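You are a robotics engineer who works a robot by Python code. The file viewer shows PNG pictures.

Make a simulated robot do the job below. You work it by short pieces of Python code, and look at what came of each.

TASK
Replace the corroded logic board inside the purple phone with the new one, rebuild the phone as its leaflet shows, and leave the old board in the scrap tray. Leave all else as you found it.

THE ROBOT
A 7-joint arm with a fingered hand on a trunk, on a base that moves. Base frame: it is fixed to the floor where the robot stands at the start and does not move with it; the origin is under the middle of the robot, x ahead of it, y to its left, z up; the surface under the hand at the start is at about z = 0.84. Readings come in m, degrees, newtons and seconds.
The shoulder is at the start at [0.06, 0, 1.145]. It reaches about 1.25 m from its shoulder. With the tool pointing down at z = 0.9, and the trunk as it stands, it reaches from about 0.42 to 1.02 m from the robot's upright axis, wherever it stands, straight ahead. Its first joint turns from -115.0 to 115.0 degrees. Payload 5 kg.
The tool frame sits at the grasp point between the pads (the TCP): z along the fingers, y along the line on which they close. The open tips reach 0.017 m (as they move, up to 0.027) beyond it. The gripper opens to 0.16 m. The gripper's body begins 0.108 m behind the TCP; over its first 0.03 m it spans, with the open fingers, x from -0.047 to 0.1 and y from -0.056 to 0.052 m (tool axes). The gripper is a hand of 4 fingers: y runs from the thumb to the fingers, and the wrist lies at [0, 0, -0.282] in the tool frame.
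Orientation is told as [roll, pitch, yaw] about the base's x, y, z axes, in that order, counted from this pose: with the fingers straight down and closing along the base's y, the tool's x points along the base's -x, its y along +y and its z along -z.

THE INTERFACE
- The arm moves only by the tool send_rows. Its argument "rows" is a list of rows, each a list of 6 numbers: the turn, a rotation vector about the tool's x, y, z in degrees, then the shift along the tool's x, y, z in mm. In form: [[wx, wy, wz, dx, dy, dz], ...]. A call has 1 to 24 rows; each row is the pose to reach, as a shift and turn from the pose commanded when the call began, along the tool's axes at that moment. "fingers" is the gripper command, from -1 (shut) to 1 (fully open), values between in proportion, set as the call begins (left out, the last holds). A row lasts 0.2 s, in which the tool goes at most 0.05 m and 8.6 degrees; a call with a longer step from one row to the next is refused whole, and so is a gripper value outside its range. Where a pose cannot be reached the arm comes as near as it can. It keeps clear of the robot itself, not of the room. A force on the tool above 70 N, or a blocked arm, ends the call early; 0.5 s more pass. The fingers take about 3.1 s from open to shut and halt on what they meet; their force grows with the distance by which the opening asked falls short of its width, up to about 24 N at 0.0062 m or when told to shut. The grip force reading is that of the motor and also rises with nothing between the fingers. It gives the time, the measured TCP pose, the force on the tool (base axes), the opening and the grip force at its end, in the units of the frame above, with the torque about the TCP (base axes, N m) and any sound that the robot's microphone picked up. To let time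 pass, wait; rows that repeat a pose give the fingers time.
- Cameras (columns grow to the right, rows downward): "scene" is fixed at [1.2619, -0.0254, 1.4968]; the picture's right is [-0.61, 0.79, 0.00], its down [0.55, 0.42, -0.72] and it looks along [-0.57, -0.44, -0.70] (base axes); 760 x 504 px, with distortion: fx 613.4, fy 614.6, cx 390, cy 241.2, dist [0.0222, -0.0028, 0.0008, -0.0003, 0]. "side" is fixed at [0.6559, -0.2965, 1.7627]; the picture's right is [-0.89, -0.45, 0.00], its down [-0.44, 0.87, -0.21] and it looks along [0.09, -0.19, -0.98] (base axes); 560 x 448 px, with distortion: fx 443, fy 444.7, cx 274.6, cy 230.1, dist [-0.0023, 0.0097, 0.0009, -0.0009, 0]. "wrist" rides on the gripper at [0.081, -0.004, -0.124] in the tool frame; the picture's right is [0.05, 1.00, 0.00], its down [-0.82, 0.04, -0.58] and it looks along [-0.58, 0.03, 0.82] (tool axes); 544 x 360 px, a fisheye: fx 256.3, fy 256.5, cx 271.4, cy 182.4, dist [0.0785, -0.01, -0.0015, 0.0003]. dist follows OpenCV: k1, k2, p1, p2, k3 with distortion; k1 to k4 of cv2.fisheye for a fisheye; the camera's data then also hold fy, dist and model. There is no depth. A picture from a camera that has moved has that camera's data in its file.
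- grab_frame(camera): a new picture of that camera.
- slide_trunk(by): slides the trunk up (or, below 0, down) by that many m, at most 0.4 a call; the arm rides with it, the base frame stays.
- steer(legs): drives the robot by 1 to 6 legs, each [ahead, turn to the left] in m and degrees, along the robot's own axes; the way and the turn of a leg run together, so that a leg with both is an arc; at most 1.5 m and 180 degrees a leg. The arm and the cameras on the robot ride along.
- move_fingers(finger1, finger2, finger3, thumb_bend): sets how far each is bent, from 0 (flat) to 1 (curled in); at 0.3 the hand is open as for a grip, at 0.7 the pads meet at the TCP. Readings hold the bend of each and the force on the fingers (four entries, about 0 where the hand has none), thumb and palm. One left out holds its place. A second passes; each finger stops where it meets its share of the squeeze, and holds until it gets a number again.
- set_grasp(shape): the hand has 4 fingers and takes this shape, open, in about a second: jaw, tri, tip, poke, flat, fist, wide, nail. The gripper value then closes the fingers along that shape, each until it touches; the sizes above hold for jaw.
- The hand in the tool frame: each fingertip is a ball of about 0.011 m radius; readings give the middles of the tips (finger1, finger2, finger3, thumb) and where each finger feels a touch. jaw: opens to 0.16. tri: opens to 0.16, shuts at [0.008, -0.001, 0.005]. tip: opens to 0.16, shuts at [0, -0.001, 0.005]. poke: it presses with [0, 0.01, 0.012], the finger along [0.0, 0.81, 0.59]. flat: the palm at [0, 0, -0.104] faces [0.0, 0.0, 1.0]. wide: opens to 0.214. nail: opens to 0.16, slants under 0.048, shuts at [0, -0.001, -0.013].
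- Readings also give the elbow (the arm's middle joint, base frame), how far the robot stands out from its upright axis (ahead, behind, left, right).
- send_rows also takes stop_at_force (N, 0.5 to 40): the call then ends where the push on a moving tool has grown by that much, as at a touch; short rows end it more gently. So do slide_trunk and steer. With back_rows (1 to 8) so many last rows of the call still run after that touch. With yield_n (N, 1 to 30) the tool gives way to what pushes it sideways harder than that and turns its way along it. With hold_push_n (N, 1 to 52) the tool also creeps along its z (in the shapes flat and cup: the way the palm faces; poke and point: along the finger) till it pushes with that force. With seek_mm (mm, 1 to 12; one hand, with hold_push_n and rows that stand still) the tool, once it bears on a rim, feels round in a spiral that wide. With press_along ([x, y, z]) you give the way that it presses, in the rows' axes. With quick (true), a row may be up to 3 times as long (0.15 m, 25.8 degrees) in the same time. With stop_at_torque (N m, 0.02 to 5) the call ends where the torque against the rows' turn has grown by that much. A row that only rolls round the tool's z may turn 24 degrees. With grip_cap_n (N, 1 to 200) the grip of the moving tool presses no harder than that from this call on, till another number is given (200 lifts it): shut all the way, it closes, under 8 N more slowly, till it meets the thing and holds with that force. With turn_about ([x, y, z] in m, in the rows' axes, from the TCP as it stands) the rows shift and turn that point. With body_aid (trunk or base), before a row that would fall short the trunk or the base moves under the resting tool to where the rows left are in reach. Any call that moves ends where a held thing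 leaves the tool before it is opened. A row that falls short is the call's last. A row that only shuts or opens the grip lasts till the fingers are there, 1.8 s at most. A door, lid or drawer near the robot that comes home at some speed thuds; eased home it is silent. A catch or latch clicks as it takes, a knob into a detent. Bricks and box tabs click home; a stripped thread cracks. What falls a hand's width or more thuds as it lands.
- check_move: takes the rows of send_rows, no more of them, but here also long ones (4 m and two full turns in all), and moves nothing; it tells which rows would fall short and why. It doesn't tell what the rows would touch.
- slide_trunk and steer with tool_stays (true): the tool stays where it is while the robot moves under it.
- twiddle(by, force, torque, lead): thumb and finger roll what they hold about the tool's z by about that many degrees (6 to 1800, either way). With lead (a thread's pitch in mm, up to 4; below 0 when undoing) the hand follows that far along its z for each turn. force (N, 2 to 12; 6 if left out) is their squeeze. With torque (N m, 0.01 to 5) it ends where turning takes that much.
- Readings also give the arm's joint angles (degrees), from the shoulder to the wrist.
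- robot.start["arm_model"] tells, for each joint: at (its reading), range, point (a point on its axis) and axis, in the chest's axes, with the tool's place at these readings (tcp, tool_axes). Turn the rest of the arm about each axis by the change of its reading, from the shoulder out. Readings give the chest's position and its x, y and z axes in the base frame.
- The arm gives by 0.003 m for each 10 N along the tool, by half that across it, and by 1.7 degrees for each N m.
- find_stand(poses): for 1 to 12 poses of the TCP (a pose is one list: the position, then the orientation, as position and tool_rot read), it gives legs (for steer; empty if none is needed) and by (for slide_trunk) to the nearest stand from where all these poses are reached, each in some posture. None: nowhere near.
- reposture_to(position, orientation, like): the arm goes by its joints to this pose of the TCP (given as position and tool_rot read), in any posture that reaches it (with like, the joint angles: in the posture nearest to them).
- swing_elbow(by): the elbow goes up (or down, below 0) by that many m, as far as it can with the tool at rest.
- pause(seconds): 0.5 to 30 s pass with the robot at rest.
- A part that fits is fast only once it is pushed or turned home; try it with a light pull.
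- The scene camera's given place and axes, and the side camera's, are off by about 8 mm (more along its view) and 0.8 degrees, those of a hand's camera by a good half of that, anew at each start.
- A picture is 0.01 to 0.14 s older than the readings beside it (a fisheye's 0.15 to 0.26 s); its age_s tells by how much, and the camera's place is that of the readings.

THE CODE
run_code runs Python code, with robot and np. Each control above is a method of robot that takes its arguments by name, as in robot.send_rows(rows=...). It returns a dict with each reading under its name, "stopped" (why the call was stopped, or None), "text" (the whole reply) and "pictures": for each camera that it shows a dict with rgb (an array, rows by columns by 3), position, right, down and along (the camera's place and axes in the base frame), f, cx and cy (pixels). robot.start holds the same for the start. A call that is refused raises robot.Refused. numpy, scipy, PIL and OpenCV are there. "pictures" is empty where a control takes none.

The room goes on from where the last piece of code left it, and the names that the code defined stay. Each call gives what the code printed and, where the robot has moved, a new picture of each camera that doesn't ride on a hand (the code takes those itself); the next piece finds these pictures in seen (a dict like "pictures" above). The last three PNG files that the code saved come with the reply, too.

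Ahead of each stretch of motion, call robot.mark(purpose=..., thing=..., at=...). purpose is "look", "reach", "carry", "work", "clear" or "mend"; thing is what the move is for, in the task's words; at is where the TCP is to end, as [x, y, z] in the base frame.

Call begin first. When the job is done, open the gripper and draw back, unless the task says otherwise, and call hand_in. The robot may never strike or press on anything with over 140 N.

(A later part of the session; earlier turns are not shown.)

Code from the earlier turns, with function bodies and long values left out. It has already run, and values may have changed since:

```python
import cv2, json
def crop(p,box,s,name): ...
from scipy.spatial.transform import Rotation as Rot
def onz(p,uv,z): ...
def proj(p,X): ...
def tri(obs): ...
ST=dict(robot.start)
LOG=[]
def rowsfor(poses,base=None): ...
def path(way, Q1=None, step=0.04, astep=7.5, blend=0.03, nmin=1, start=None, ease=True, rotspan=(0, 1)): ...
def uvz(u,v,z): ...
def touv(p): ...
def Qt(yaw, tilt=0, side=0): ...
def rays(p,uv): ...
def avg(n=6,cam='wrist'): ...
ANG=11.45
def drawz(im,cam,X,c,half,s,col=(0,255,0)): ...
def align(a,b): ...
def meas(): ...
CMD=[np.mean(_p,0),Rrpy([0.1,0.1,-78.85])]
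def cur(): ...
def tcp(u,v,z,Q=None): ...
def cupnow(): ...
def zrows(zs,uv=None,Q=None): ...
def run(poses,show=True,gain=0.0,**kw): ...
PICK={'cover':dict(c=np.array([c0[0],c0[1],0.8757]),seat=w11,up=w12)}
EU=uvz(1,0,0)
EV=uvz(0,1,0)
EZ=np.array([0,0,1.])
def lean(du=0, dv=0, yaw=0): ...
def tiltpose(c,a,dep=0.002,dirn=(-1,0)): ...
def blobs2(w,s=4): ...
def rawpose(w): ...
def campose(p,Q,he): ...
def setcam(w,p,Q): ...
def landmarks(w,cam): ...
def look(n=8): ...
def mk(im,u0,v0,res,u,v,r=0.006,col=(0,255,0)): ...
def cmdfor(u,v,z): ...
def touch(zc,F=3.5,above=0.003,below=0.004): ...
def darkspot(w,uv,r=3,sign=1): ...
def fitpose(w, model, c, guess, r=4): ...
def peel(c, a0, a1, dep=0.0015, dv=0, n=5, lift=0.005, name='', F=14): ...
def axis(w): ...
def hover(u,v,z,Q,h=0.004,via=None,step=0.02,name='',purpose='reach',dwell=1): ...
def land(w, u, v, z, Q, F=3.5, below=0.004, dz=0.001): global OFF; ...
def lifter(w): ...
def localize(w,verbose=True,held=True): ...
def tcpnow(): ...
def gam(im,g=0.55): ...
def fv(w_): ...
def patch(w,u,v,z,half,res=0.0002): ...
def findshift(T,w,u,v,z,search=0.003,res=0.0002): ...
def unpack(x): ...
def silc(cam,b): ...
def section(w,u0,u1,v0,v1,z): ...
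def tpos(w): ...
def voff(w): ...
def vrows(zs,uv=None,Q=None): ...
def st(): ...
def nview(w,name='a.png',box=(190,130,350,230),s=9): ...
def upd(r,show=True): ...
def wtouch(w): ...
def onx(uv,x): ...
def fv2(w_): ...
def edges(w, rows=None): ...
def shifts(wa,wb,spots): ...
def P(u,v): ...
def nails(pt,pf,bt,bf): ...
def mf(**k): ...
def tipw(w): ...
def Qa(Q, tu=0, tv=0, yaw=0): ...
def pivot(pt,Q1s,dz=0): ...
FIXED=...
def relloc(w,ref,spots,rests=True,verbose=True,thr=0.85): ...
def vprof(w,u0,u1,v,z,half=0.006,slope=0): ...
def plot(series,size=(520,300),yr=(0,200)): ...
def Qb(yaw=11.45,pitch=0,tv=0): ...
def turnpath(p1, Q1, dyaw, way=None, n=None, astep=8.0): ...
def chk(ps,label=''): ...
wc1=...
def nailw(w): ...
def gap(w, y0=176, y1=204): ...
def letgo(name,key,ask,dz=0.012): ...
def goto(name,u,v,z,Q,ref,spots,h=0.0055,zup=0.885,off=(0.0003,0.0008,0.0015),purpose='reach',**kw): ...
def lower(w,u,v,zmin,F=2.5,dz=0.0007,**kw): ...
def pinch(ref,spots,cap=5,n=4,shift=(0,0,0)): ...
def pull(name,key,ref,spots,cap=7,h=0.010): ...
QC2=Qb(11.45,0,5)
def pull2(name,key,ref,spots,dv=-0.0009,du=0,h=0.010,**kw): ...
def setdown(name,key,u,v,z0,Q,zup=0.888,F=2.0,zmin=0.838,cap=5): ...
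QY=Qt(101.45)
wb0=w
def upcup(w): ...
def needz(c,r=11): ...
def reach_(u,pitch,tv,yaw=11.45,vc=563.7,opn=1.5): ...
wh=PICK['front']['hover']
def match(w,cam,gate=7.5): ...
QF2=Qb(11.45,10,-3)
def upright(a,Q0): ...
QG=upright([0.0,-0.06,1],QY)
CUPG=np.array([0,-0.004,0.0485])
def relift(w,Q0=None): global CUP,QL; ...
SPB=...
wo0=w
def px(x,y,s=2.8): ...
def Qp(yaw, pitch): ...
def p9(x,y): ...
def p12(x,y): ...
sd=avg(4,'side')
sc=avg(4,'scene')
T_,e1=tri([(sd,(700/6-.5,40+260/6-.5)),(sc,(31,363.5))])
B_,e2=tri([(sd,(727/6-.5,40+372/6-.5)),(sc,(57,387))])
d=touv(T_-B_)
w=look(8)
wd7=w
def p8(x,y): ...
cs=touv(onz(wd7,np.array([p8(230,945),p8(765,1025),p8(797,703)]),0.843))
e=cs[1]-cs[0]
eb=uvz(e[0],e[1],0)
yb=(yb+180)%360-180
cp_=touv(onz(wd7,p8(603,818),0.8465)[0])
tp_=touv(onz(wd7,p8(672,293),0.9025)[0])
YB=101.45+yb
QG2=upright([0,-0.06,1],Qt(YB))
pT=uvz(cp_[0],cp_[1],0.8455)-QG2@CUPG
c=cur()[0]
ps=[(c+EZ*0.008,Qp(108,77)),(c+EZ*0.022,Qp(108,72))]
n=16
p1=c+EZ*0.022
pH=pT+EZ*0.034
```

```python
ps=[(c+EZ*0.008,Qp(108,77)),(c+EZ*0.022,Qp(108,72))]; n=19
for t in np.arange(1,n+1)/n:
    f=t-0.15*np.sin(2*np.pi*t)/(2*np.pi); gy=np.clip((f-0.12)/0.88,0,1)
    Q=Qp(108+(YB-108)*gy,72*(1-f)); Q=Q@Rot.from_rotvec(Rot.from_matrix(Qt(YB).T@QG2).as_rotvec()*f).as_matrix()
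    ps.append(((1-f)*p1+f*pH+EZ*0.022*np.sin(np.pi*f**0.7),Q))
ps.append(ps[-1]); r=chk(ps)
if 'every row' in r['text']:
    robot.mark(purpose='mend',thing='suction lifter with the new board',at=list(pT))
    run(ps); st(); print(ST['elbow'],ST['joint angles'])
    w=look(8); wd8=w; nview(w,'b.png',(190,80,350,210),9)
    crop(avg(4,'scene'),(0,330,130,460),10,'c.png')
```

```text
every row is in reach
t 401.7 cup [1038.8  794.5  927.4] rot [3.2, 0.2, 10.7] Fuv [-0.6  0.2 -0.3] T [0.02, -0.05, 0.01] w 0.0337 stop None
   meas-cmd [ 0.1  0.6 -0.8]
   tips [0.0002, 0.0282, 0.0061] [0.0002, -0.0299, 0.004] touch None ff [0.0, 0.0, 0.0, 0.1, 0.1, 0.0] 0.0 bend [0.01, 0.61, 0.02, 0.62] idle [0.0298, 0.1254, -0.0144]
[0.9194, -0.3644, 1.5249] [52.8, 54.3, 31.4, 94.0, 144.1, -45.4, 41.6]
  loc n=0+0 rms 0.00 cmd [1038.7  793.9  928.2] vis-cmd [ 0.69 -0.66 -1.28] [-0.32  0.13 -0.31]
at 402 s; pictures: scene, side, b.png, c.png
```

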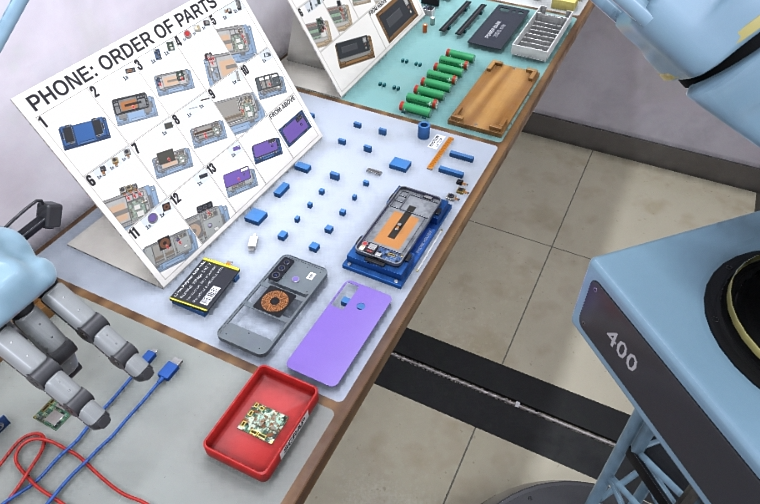

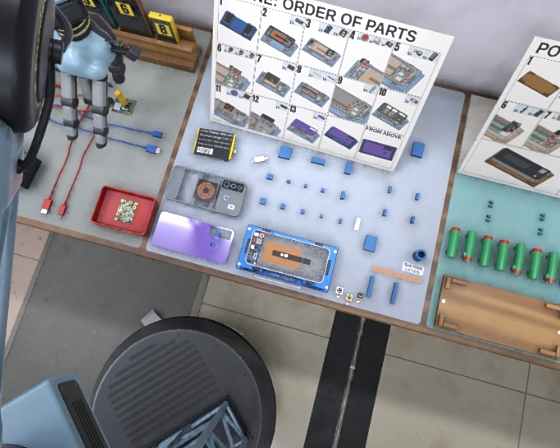

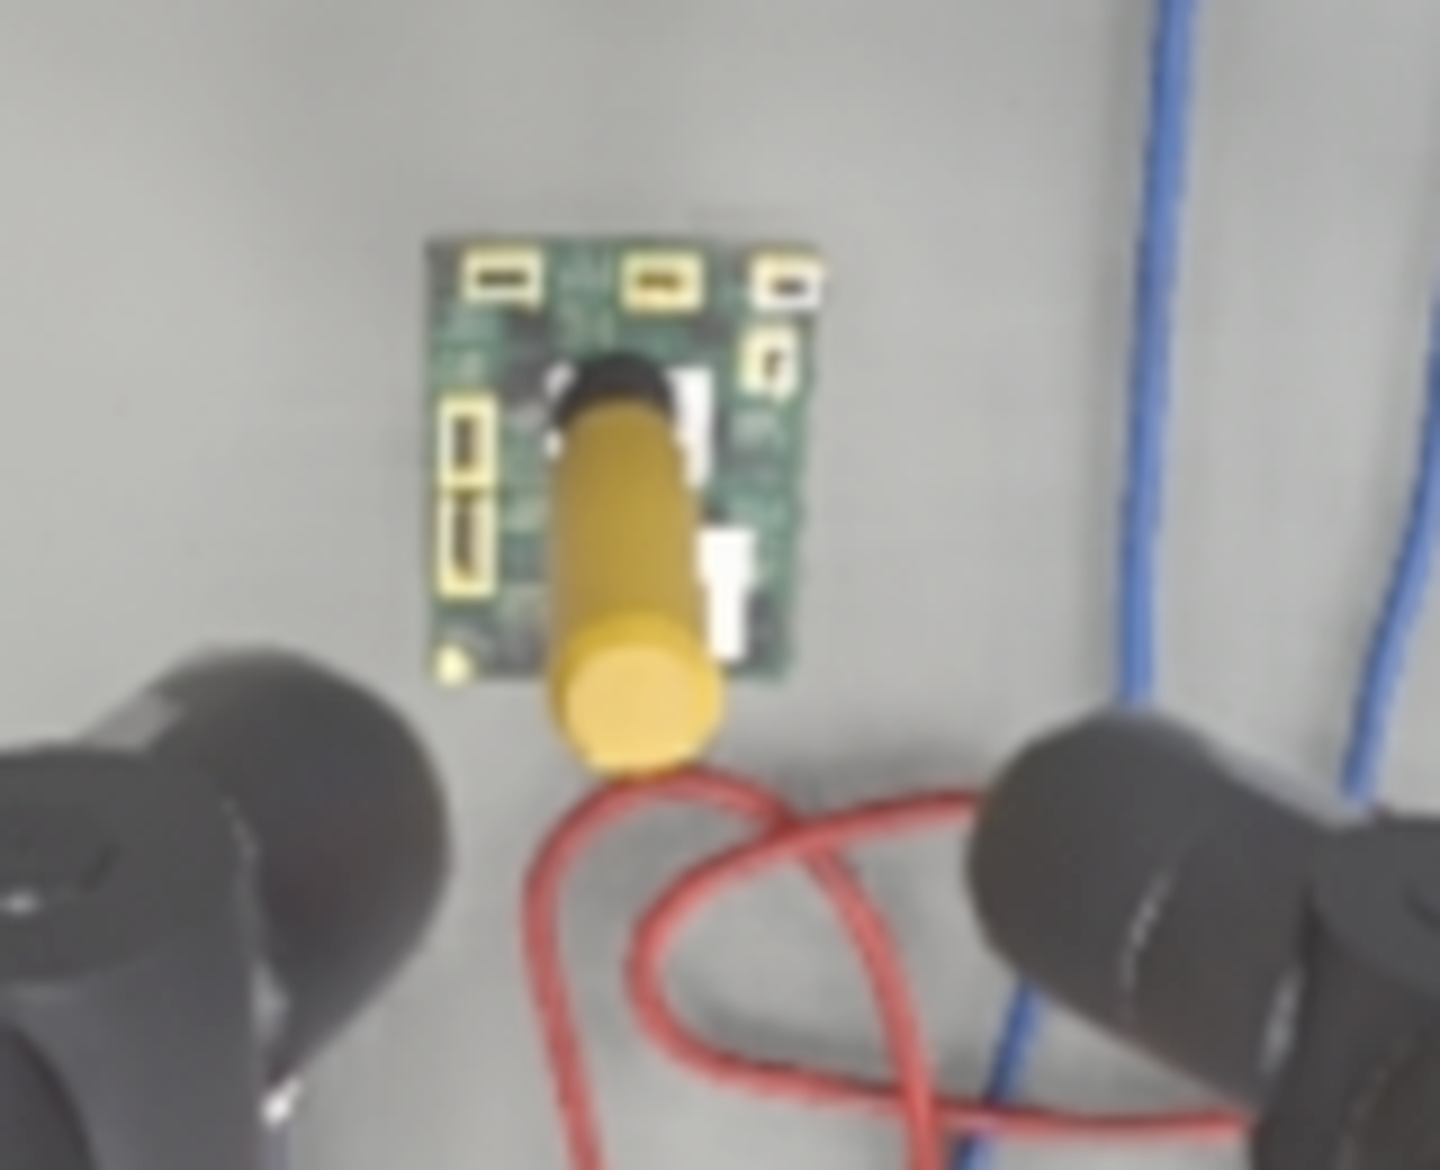

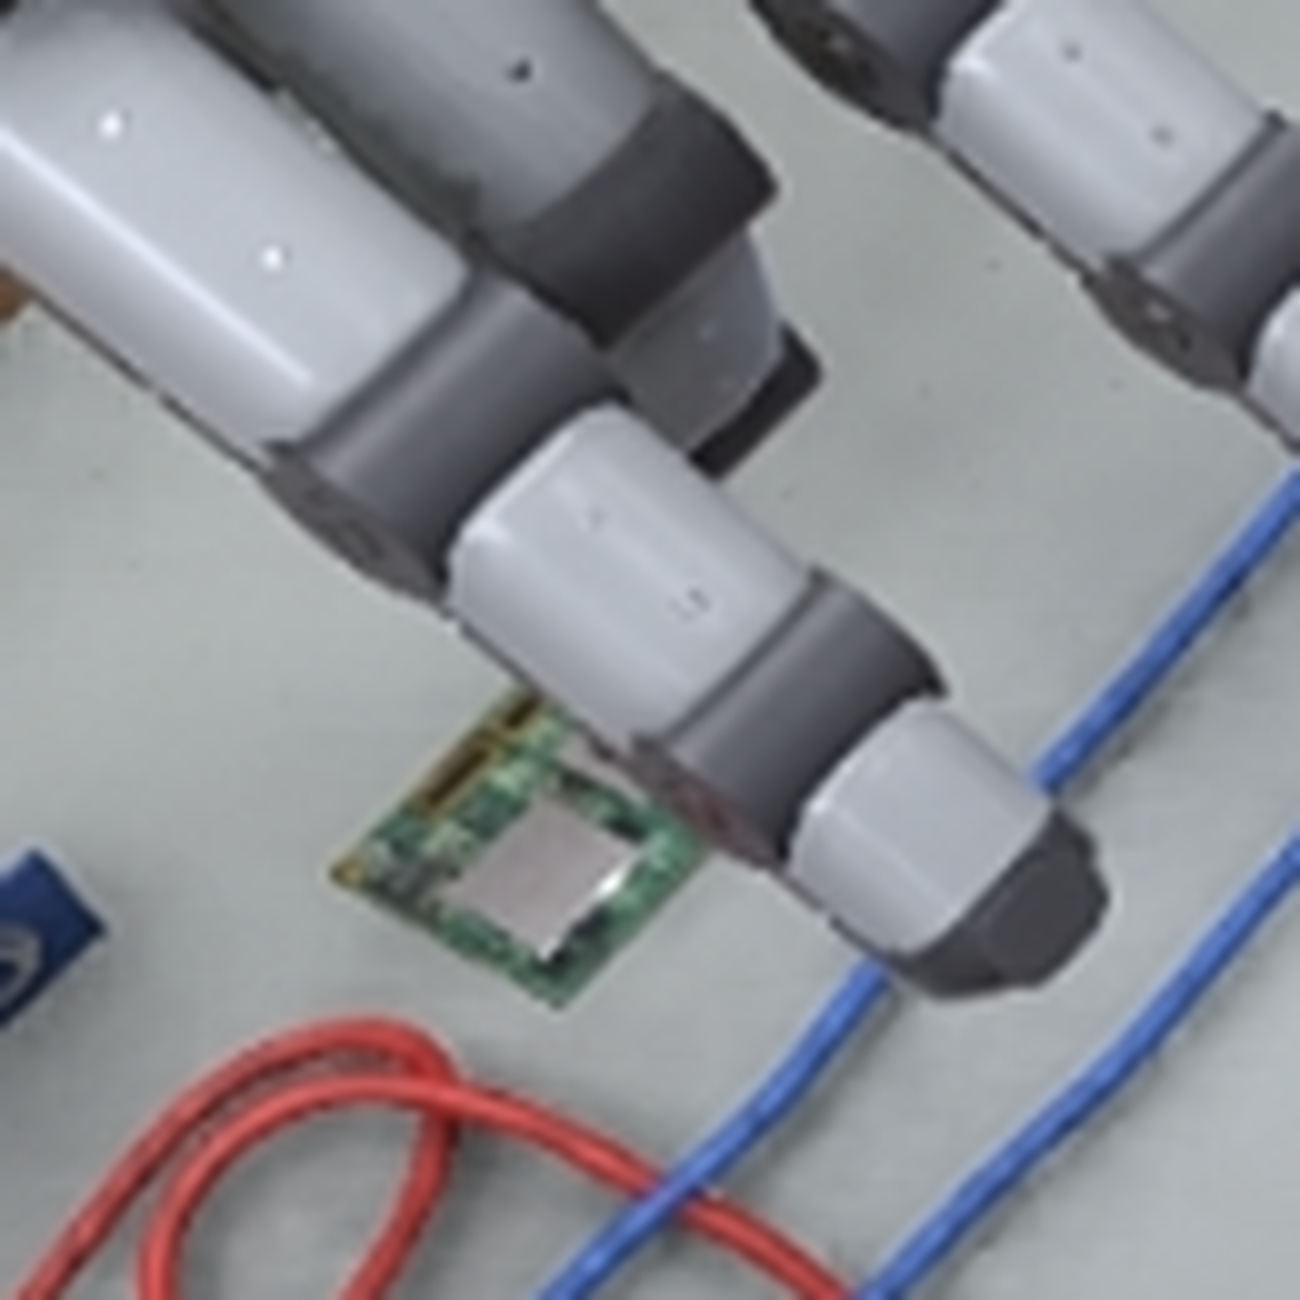

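```python
def chain(lst,label=''):
    ps=[]; 
    for (u,v,z,Q) in lst: ps.append((uvz(u,v,z),Q))
    r=robot.check_move(rows=rowsfor(ps)); print(label,r['text'].split('\n')[0][:330])
L0=[(1.039,0.797,0.894,QG2),(1.0,0.76,0.94,Qt(30)),(0.8,0.65,0.94,Qt(65)),(0.6,0.57,0.94,Qt(101.45)),(0.552,0.556,0.917,QG)]
chain(L0,'seat')
chain(L0+[(0.565,0.556,0.917,upright([0,-0.33,1],QY)),(0.7,0.66,0.94,QG),(0.822,0.76,0.904,QG),(0.7,0.66,0.94,Qt(56)),(0.612,0.56,0.867,QF2),(0.534,0.562,0.867,QF2),(0.438,0.524,0.843,QC2),(0.562,0.584,0.868,QC2)],'cams')
chain(L0+[(0.6,0.56,0.93,Qt(56)),(0.6,0.56,0.93,Qt(11)),(0.6,0.56,0.93,Qt(-35)),(0.592,0.544,0.887,Qt(-78.55)),(0.35,0.587,0.862,Qt(-78.55)),(0.77,0.66,0.904,Qt(-78.55))],'-78')
chain(L0+[(0.6,0.56,0.93,Qt(146)),(0.563,0.552,0.888,Qt(191.45)),(0.475,0.672,0.862,Qt(191.45))],'191')
chain(L0+[(0.34,0.635,0.893,QG)],'holder')
print(ST["joints allow a turn about the tool's z of"])
```

```text
seat every row is in reach
cams every row is in reach
-78 every row is in reach
191 every row is in reach
holder every row is in reach
[140.0, -230.0]
at 402 s; pictures: scene, side
```

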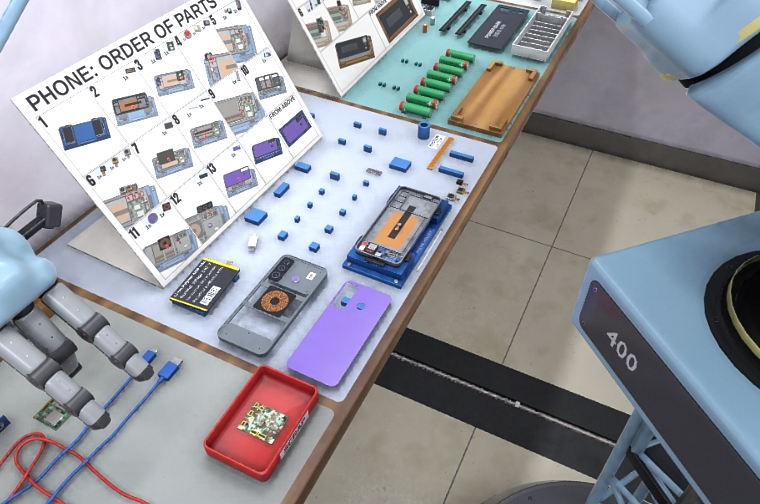

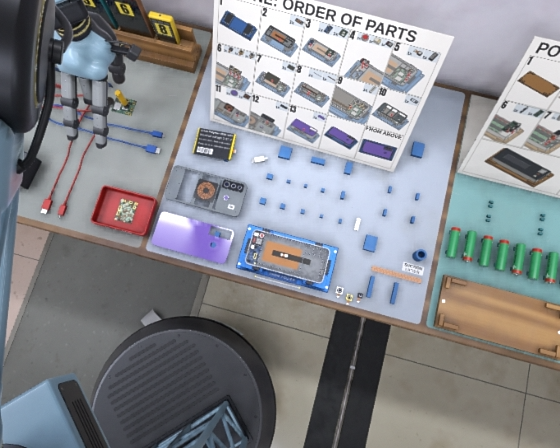

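```python
def p9b(x,y): return (190+x/9-.5,80+y/9-.5)
tp=touv(onz(wd8,p9b(637,697),0.9025)[0]); cp_=touv(onz(wd8,p9b(614,410),0.846)[0]); print(tp,cp_)
X,e=tri([(wd7,p8(672,293)),(wd8,p9b(637,697))]); print('top',touv(X),e)
X,e=tri([(wd7,p8(797,703)),(wd8,p9b(425,240))]); print('corner',touv(X),e)
o=voff(wd8)
pT=uvz(tp[0]-o[0],tp[1]-o[1],0.8455)-QG2@CUPG; print(touv(pT))
ps=path([pT],QG2,step=0.014,nmin=3); run(ps+ps[-1:],fingers=fv(0.024))
HELD=True; CUP=CUPG.copy()
w=look(8); wd9=w; print(axis(w)); nview(w,'b.png',(190,80,350,210),9)
```

```text
[1.0393 0.7973 0.9025] [1.0395 0.7986 0.846 ]
top [1.0372 0.7971 0.9044] [array([-1.3, -1.1]), array([ 0.4, -1.4])]
corner [1.0232 0.8163 0.8417] [array([-1. , -0.8]), array([ 0.5, -1. ])]
[1.0386 0.7969 0.8942]
t 403.3 cup [1038.3  796.3  893.1] rot [3.4, 0.1, 10.8] Fuv [-0.2  0.2  0.6] T [-0.01, 0.01, -0.02] w 0.0237 stop None
   meas-cmd [-0.3 -0.6 -1.1]
  loc n=0+0 rms 0.00 cmd [1038.6  798.   845.5] vis-cmd [-1.71 -0.94 -1.15] [-0.1   0.18 -0.31] cup [1038.8  797.7  844.3] L [263.1 144.6 266.6 198.6]
(array([ 1.92, -0.6 ]), array([-0.0036, -0.0006, -0.009 ]), array([ 0.03  , -0.0696,  0.9971]))
at 403 s; pictures: scene, side, b.png
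```

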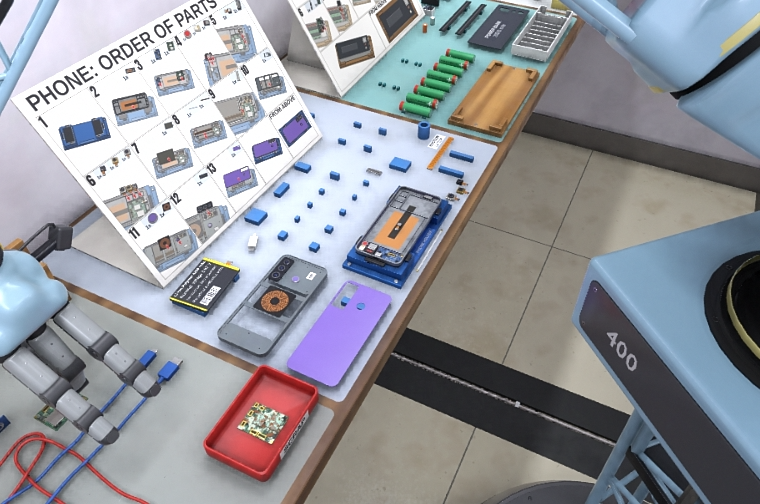

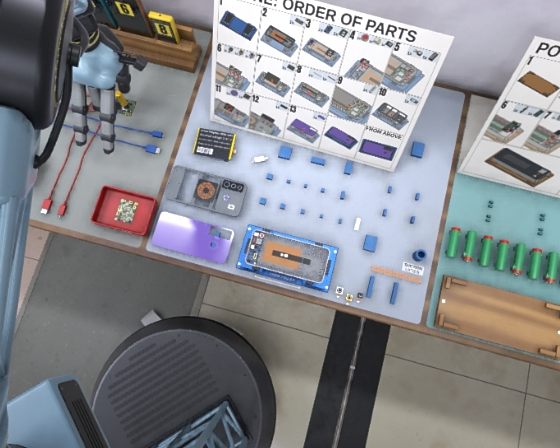

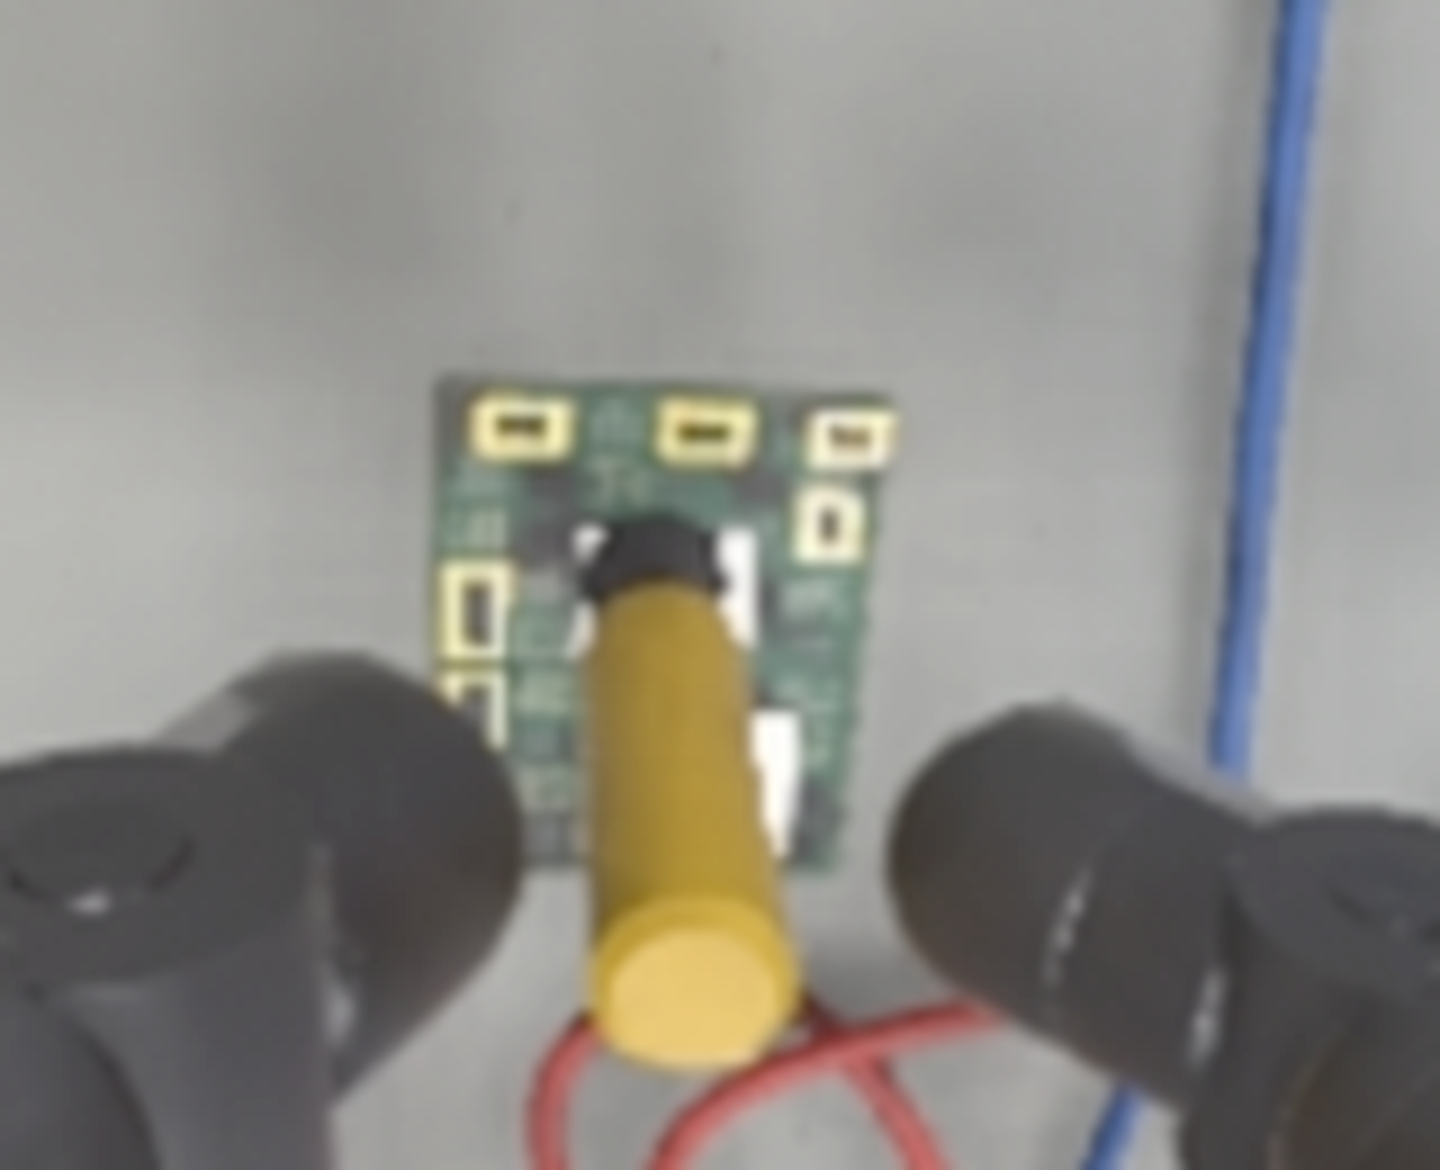

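```python
p,Q=cur(); p=p+Q@np.array([-0.0011,-0.001,0])
run([(p,Q)]*4,fingers=-1,grip_cap_n=16); st()
w=look(8); wd10=w; print(axis(w)); nview(w,'b.png',(190,80,350,210),9)
```

```text
t 404.6 cup [1040.   798.7  845.7] rot [3.3, 0.2, 10.8] Fuv [-0.7  0.2  0.3] T [0.02, 0.01, 0.0] w 0.0096 stop None
   >> mean force: [-0.03, -0.13, 0.19]
   meas-cmd [ 0.5 -0.4  0.2]
   tips [0.0003, 0.0145, 0.0054] [-0.0003, -0.0157, 0.0044] touch [None, [0.0013, 0.0055, 0.0049], None, [0.0017, -0.006, 0.0044]] ff [0.1, 13.7, 0.0, 0.0, 13.8, 0.1] 16.0 bend [0.09, 0.69, 0.1, 0.68] idle [0.0307, 0.1165, -0.0079]
  loc n=0+0 rms 0.00 cmd [1039.7  799.   845.4] vis-cmd [-1.17 -1.85 -1.4 ] [-0.15  0.1  -0.25] cup [1038.4  795.6  844.1] L [266.1 142.3 270.3 196.4]
(array([ 2.22, -0.52]), array([-0.002 ,  0.0014, -0.009 ]), array([ 0.0364, -0.0672,  0.9971]))
at 405 s; pictures: scene, side, b.png
```

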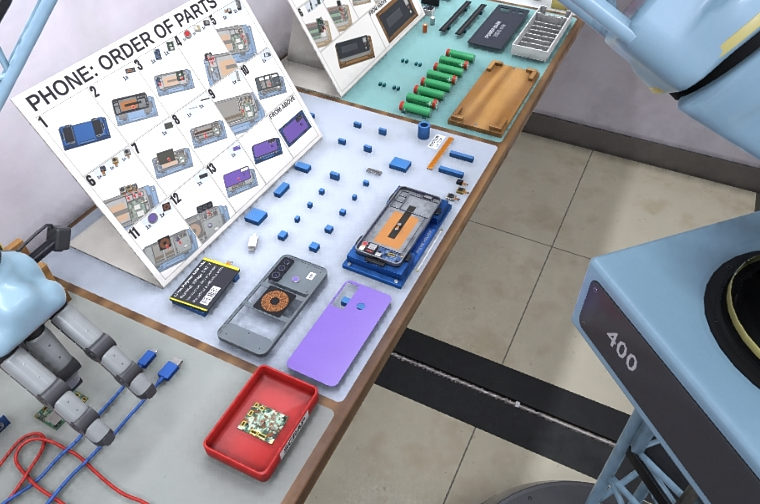

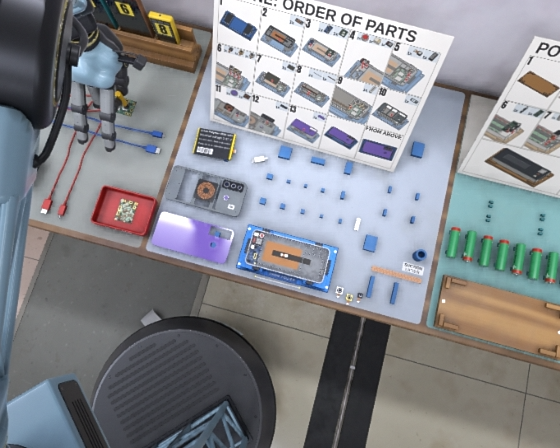

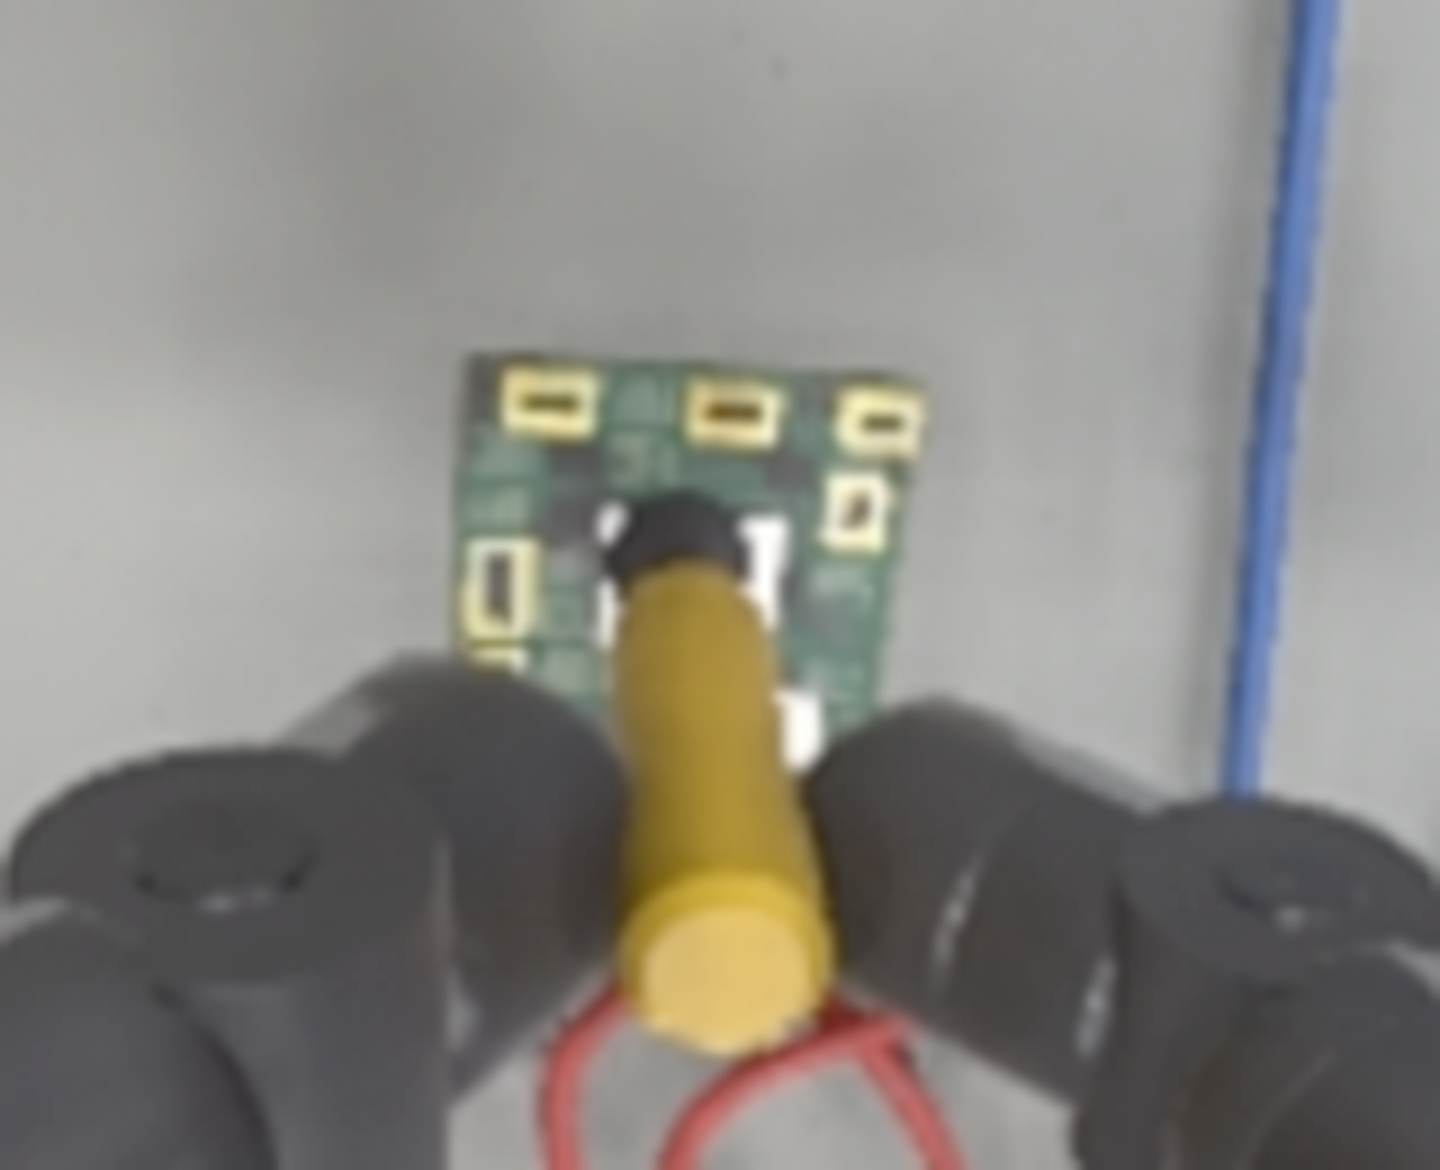

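```python
r=robot.grab_frame(camera='wrist'); print([k for k in r.keys()])
def touchx(n=4):
    T=[]
    for i in range(n):
        r=robot.grab_frame(camera='wrist')
        if not r.get('touch'): r=robot.pause(seconds=0.5)
        T.append([r['touch'][1],r['touch'][3]])
    T=np.array(T)*1000; print(T[:,:,0].ravel(),'mean x %.2f'%T[:,:,0].mean(),'z',T[:,:,2].mean(0).round(1)); return T[:,:,0].mean()
tx=touchx(4)
xs=[]
for e in LOG[-120:]:
    try:
        if e.get('touch') and e['touch'][1] and e['touch'][3] and e['shape']=='tip': xs.append((e['clock'],e['touch'][1][0]*1000,e['touch'][3][0]*1000,e['finger forces'][1]))
    except Exception as ex: pass
print(np.array(xs).round(1).tolist() if xs else LOG[-1])
```

```text
['stopped', 'text', 'taken', 'pictures']
[1.7 2.2 1.2 1.6 1.3 2.3 0.5 1.6] mean x 1.55 z [5.  3.7]
[[278.4, 0.7, 1.3, 14.7], [279.6, 0.3, 0.6, 14.6], [282.9, -0.5, 1.0, 14.5], [284.7, 0.4, 1.7, 15.6], [285.3, 0.0, 1.3, 15.7], [287.5, -0.2, 1.4, 14.4], [290.7, -0.4, 0.8, 14.2], [292.7, -0.7, 1.8, 15.2], [294.2, -0.5, -0.6, 16.4], [294.9, 0.1, 0.0, 15.7], [296.3, -0.2, 0.4, 15.7], [297.4, 0.1, -0.7, 16.0], [341.9, 1.9, 0.9, 13.3], [343.6, 2.2, 0.8, 13.9], [344.4, 1.0, 1.0, 13.8], [348.3, 1.6, 1.4, 13.8], [350.7, 1.6, 1.4, 14.4], [351.3, 2.3, 1.5, 14.6], [353.7, 2.0, 1.6, 13.7], [357.7, 2.2, 2.0, 6.8], [360.6, 2.3, 2.1, 8.2], [362.3, 3.0, 2.3, 14.8], [363.1, 1.8, 2.4, 6.9], [368.2, 1.5, 3.9, 6.1], [369.3, 1.8, 3.0, 5.9], [371.8, 1.7, 2.8, 10.5], [372.7, 1.6, 2.8, 7.1], [374.1, 1.4, 3.2, 5.7], [385.9, -0.8, 0.8, 11.8], [390.4, 0.3, 0.2, 11.3], [392.8, -0.1, -0.3, 11.4], [393.9, -0.2, 0.1, 11.4], [404.6, 1.3, 1.7, 13.7]]
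at 407 s; pictures: scene, side
```

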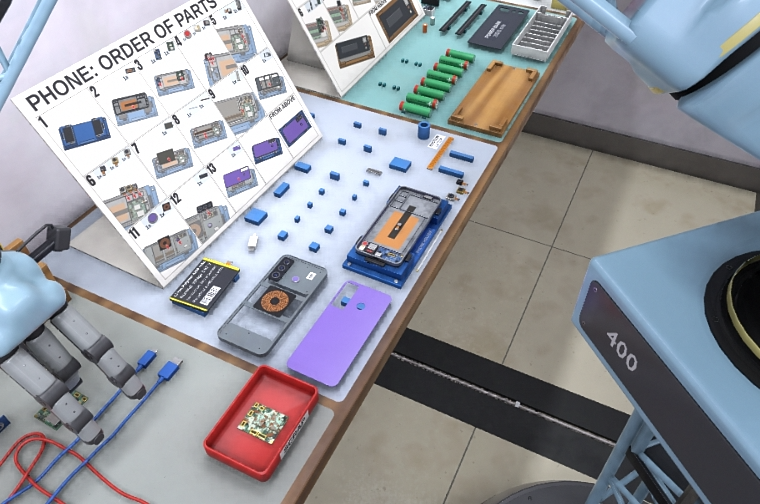

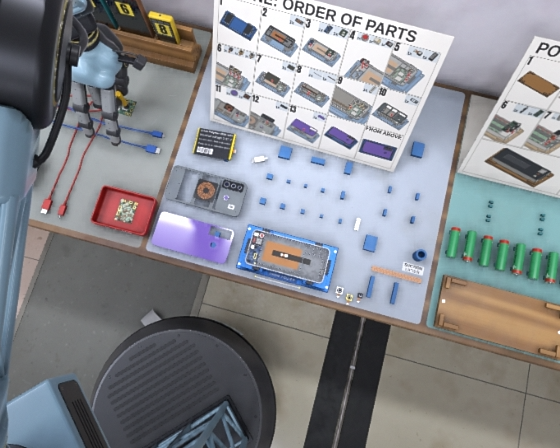

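```python
p,Q=cur()
run([(p,Q)]*2,fingers=fv(0.018))
p=p+Q@np.array([0.0024,0,-0.0013])
run([(p,Q)]*2)
run([(p,Q)]*3,fingers=-1,grip_cap_n=16); st()
tx=touchx(2)
w=look(8); wd10=w; print(axis(w)); nview(w,'b.png',(190,80,350,210),9)
```

```text
t 408.1 cup [1040.   798.8  845.9] rot [3.3, 0.2, 10.8] Fuv [0.4 0.4 0.3] T [0.01, 0.02, -0.02] w 0.0184 stop None
   >> mean force: [-0.12, -0.02, -0.21]
   meas-cmd [ 0.5 -0.3  0.4]
t 409.0 cup [1036.7  797.9  846.2] rot [3.3, 0.2, 10.8] Fuv [-0.2 -0.  -1. ] T [0.01, -0.03, -0.01] w 0.0179 stop None
   meas-cmd [-0.4 -1.3 -0.6]
t 410.7 cup [1036.8  797.9  846.1] rot [3.3, 0.2, 10.8] Fuv [-0.2  0.4  1.4] T [0.02, 0.0, -0.01] w 0.0092 stop None
   >> mean force: [-0.19, -0.1, 0.22]
   meas-cmd [-0.3 -1.2 -0.7]
   tips [0.0006, 0.0135, 0.0067] [-0.0014, -0.0165, 0.0046] touch [None, [-0.001, 0.007, 0.0046], None, [0.001, -0.0073, 0.0042]] ff [0.0, 14.3, 0.0, 0.1, 14.5, 0.0] 16.1 bend [0.22, 0.68, 0.21, 0.68] idle [0.0303, 0.1009, 0.0015]
[-0.3  1.6 -1.3  0.8] mean x 0.20 z [5.5 4. ]
  loc n=0+0 rms 0.00 cmd [1037.3  799.   846.7] vis-cmd [-0.57 -0.82 -1.09] [-0.12  0.11 -0.2 ] cup [1038.1  795.9  845.8] L [267.  144.1 270.4 198.1]
(array([1.91, 0.12]), array([-0.0031,  0.0016, -0.009 ]), array([ 0.0311, -0.0566,  0.9979]))
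at 412 s; pictures: scene, side, b.png
```

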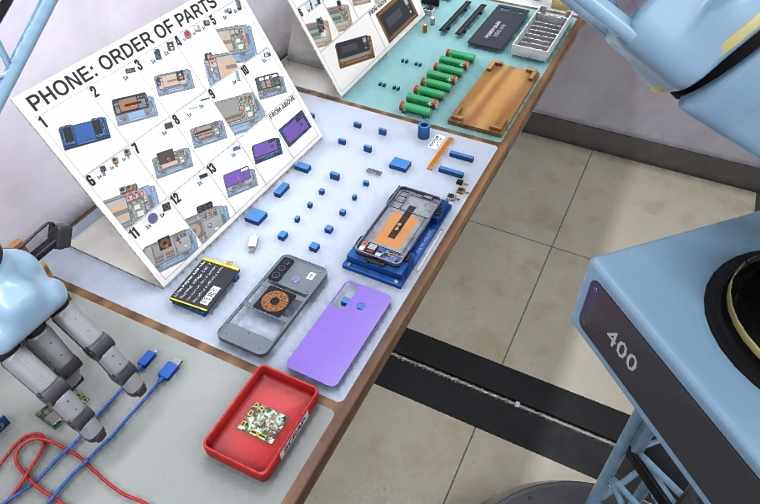

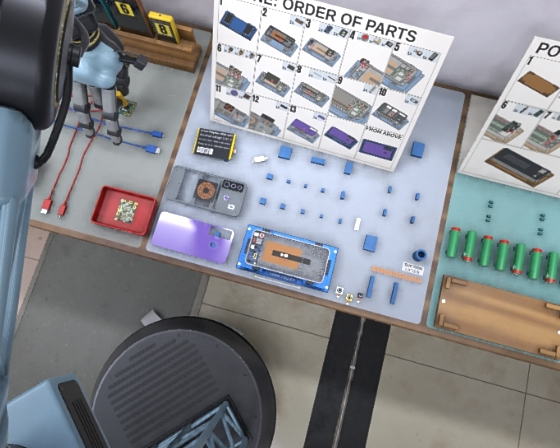

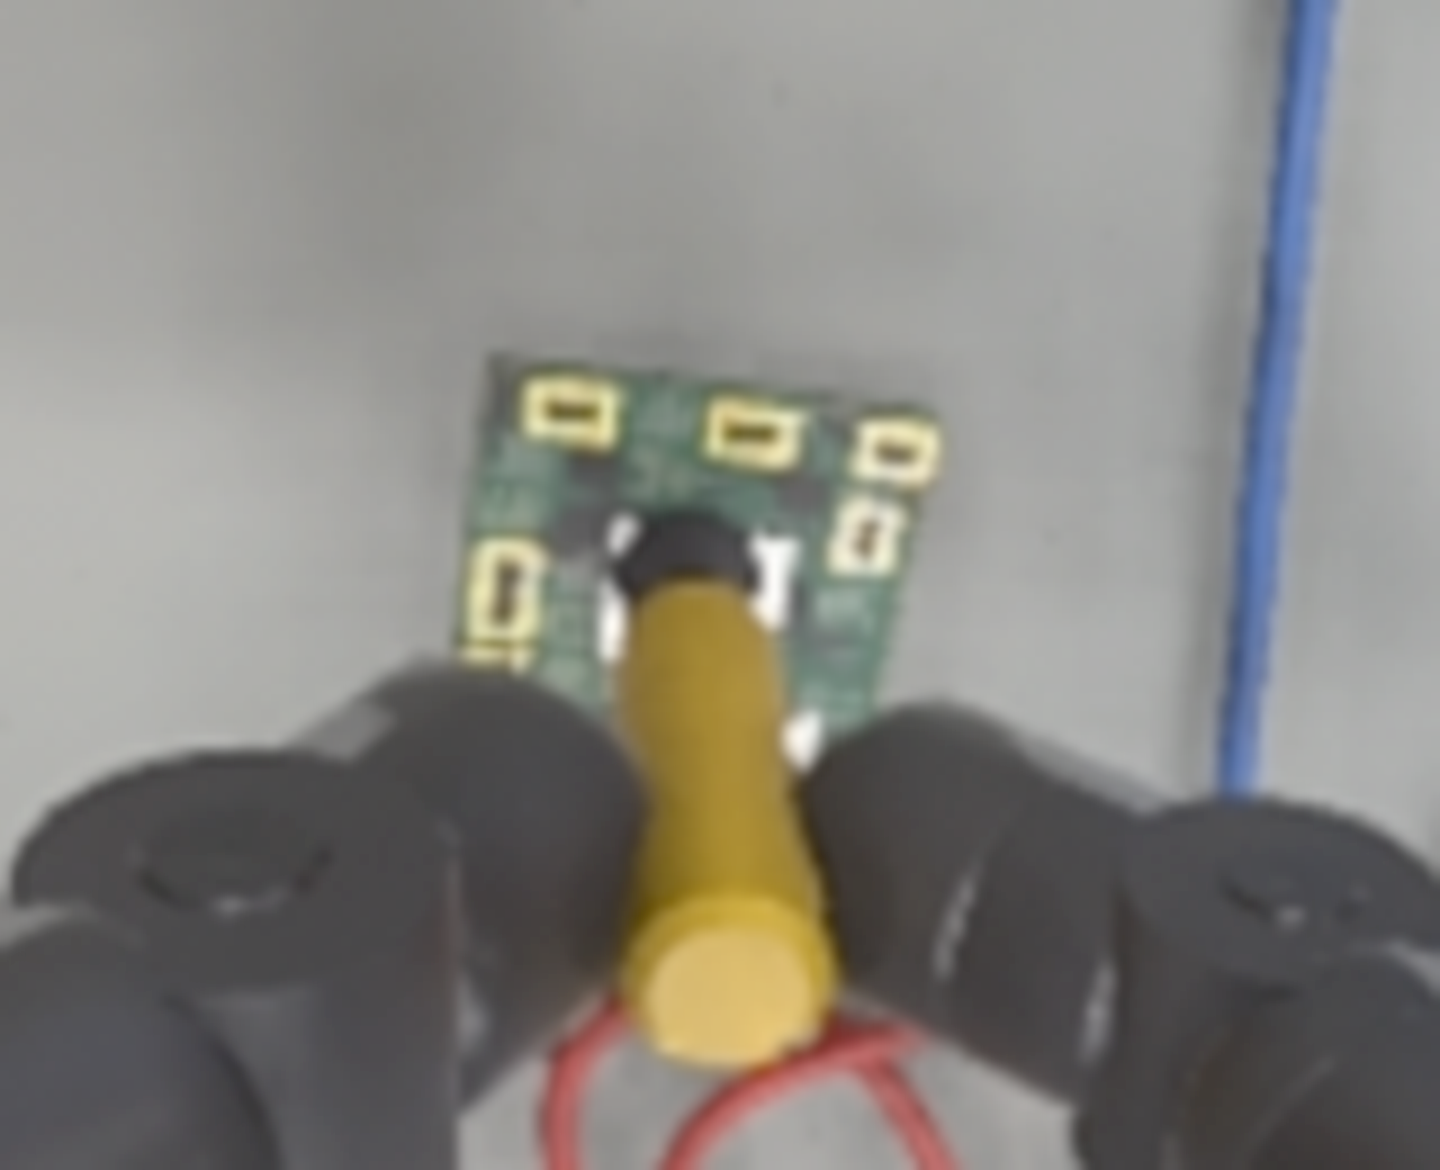

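```python
SOCK=np.array([(0.5627,0.5717,0.8675),(0.5477,0.5717,0.8675),(0.5357,0.5717,0.8675),(0.5368,0.5636,0.8675),(0.5663,0.5548,0.8675)])
SHALF=np.array([(0.0033,0.0017),(0.0033,0.0017),(0.0027,0.0017),(0.0017,0.0025),(0.0019,0.0042)])
def slot(w,X,R,half):
    # centroid of a socket's dark slot; X its guessed middle, R the board's turn from the seat pose
    X=X.copy(); eu,ev=R@EU,R@EV
    for it in range(4):
        a,b=np.meshgrid(np.arange(-half[0],half[0]+1e-9,1e-4),np.arange(-half[1],half[1]+1e-9,1e-4))
        uv=proj(w,(X+a[...,None]*eu+b[...,None]*ev).reshape(-1,3)).reshape(*a.shape,2).astype(np.float32)
        g=cv2.remap(w['rgb'].astype(np.float32),uv[...,0],uv[...,1],cv2.INTER_CUBIC)[...,:2].mean(2)
        win=np.clip(3*(1-np.abs(a)/half[0]),0,1)*np.clip(3*(1-np.abs(b)/half[1]),0,1)
        k=np.clip(np.percentile(g,70)-g,0,None)**2*win; X=X+eu*(k*a).sum()/k.sum()+ev*(k*b).sum()/k.sum()
    return X
for w in (wo0,PICK['board']['pressed'],wb0,PICK['battery']['up']):
    print([ (touv(slot(w,uvz(*s),np.eye(3),h))[:2]*1000).round(2).tolist() for s,h in zip(SOCK,SHALF)])
relloc(wh,wc1,FIXED); print([ (touv(slot(wh,uvz(*s),np.eye(3),h))[:2]*1000).round(2).tolist() for s,h in zip(SOCK,SHALF)])
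pts=[(572,410),(752,432),(897,452),(866,540),(508,590)]
Xn=np.array([onz(wd10,p9b(*q),0.8438)[0] for q in pts]); print(touv(Xn)*1000, np.linalg.norm(Xn[0]-Xn[2]))
```

```text
[[563.08, 571.78], [547.98, 571.66], [535.72, 571.56], [536.72, 563.48], [566.53, 554.7]]
[[562.89, 571.69], [547.74, 571.73], [535.63, 571.59], [536.79, 563.43], [566.65, 554.4]]
[[562.57, 571.67], [547.41, 571.73], [535.18, 571.71], [540.18, 564.71], [567.33, 560.7]]
[[562.34, 571.75], [547.23, 571.93], [534.97, 571.67], [538.87, 564.76], [566.0, 555.6]]
  rel n=4+5 rms 3.20 tcp [532.78 561.46 873.28] vis-cmd [-1.32  0.96 -0.12] [-0.02  0.23  0.12]
[[563.49, 572.2], [548.17, 572.28], [536.03, 572.13], [533.73, 565.21], [566.93, 554.73]]
[[1024.6676  806.1104  843.8   ]
 [1026.342   791.2929  843.8   ]
 [1027.819   779.13    843.8   ]
 [1035.9898  781.1184  843.8   ]
 [1041.2188  811.3699  843.8   ]] 0.0271638701478149
at 412 s; pictures: none, as the robot has not moved
```

```python
SOCKM=np.array([uvz(u/1000,v/1000,0.8675) for u,v in [(563.0,571.75),(547.87,571.7),(535.68,571.58),(536.75,563.45),(566.6,554.55)]]); BC=uvz(0.551,0.5585,0.8675)
def rigid2(A,B):
    a,b=A-A.mean(0),B-B.mean(0); th=np.arctan2(np.sum(a[:,0]*b[:,1]-a[:,1]*b[:,0]),np.sum(a[:,:2]*b[:,:2])); R=Rot.from_euler('z',th).as_matrix(); return R,B.mean(0)-R@A.mean(0),np.degrees(th)
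def boardpose(w,X0,R):
    Xs=np.array([slot(w,x,R,h) for x,h in zip(X0,SHALF)]); R,t,th=rigid2(SOCKM,Xs); print('   board yaw %.2f'%th,'centre',(touv(R@BC+t)*1000).round(2),'res',((Xs-(SOCKM@R.T+t))[:,:2]*1000).round(2).tolist()); return R,t,Xs
Xn[:,2]=0.8432; R,t,_=rigid2(SOCKM,Xn); R,t,Xs=boardpose(wd10,SOCKM@R.T+t,R)
pv,Qv=wd10['vis']; SOCKT=(SOCKM@R.T+t-pv)@Qv   # sockets in the tool frame
pS=R.T@(pv-t); QS=R.T@Qv; print('seat TCP',touv(pS)*1000,Rot.from_matrix(QS@QY.T).as_rotvec(degrees=True))
CUP=wd10['cupt'].copy(); QL=QS.copy(); OFF=np.array([-0.0003,0.001,0.0])
pc=cur()[0]; pH=pS-uvz(*OFF)+EZ*0.009
ps=[(pc+EZ*0.004,cur()[1]),(pc+EZ*0.014,cur()[1])]
CMD_=list(CMD); CMD[:]=ps[-1]
ps+=turnpath(pH+EZ*0.008,QS,95,way=[uvz(1.0,0.775,0.932),uvz(0.60,0.585,0.945)],n=20); CMD[:]=CMD_
ps+=[(pH+EZ*0.002,QS),(pH,QS),(pH,QS)]
print(max(np.linalg.norm(a[0]-b[0]) for a,b in zip(ps[:-1],ps[1:]))); r=chk(ps[1:])
if 'every row' in r['text']:
    robot.mark(purpose='carry',thing='new board',at=list(pS))
    run(ps[1:] if False else ps); st(); print(ST['joint angles'])
    w=look(8); relloc(w,wo0,SPB); upcup(w); wn4=w; print(axis(w))
    nview(w,'b.png',(190,70,350,200),9)
```

```text
board yaw -96.16 centre [1039.56  795.75  843.2 ] res [[-0.02, 0.07], [0.03, -0.23], [0.07, -0.02], [-0.01, 0.08], [-0.08, 0.1]]
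seat TCP [552.5963 561.0517 918.5978] [-0.945   3.2078  5.5148]
0.04335537930456698
 every row is in reach
t 416.9 cup [551.4 556.4 878.1] rot [3.3, 0.1, 106.5] Fuv [ 0.4 -0.7 -0.2] T [0.01, 0.0, -0.01] w 0.0092 stop None
   meas-cmd [-0.3 -2.6 -1. ]
t 417.2 cup [551.5 556.4 878.2] rot [3.3, 0.1, 106.5] Fuv [0.2 0.6 0.7] T [-0.01, 0.0, 0.0] w 0.0092 stop None
   >> mean force: [-0.27, -0.17, -0.61]
   meas-cmd [-0.2 -2.5 -0.9]
   tips [0.0006, 0.0135, 0.0067] [-0.0014, -0.0165, 0.0046] touch [None, [-0.0016, 0.0073, 0.0053], None, [0.0011, -0.0057, 0.0042]] ff [0.0, 14.2, 0.1, 0.0, 14.1, 0.1] 16.0 bend [0.26, 0.68, 0.26, 0.68] idle [0.03, 0.0961, 0.0038]
[100.4, 40.7, 25.0, 123.9, 128.9, -24.1, -82.4]
  loc n=3+0 rms 0.19 cmd [551.6 559.  879.1] vis-cmd [ 0.18 -1.51  0.61] [ 0.04 -0.04 -0.52] cup [551.9 557.6 879.7] L [266.9 143.9 270.4 197.9]
  rel n=2+14 rms 1.61 tcp [553.41 558.18 927.41] vis-cmd [ 0.52 -1.87 -0.19] [ 0.03  0.06 -0.53]
   cup [552.22 557.21 878.89] cmd [551.65 558.95 879.08]
(array([-0.08, -1.96]), array([-0.003 ,  0.0016, -0.009 ]), array([ 0.0327, -0.0575,  0.9978]))
at 417 s; pictures: scene, side, b.png
```

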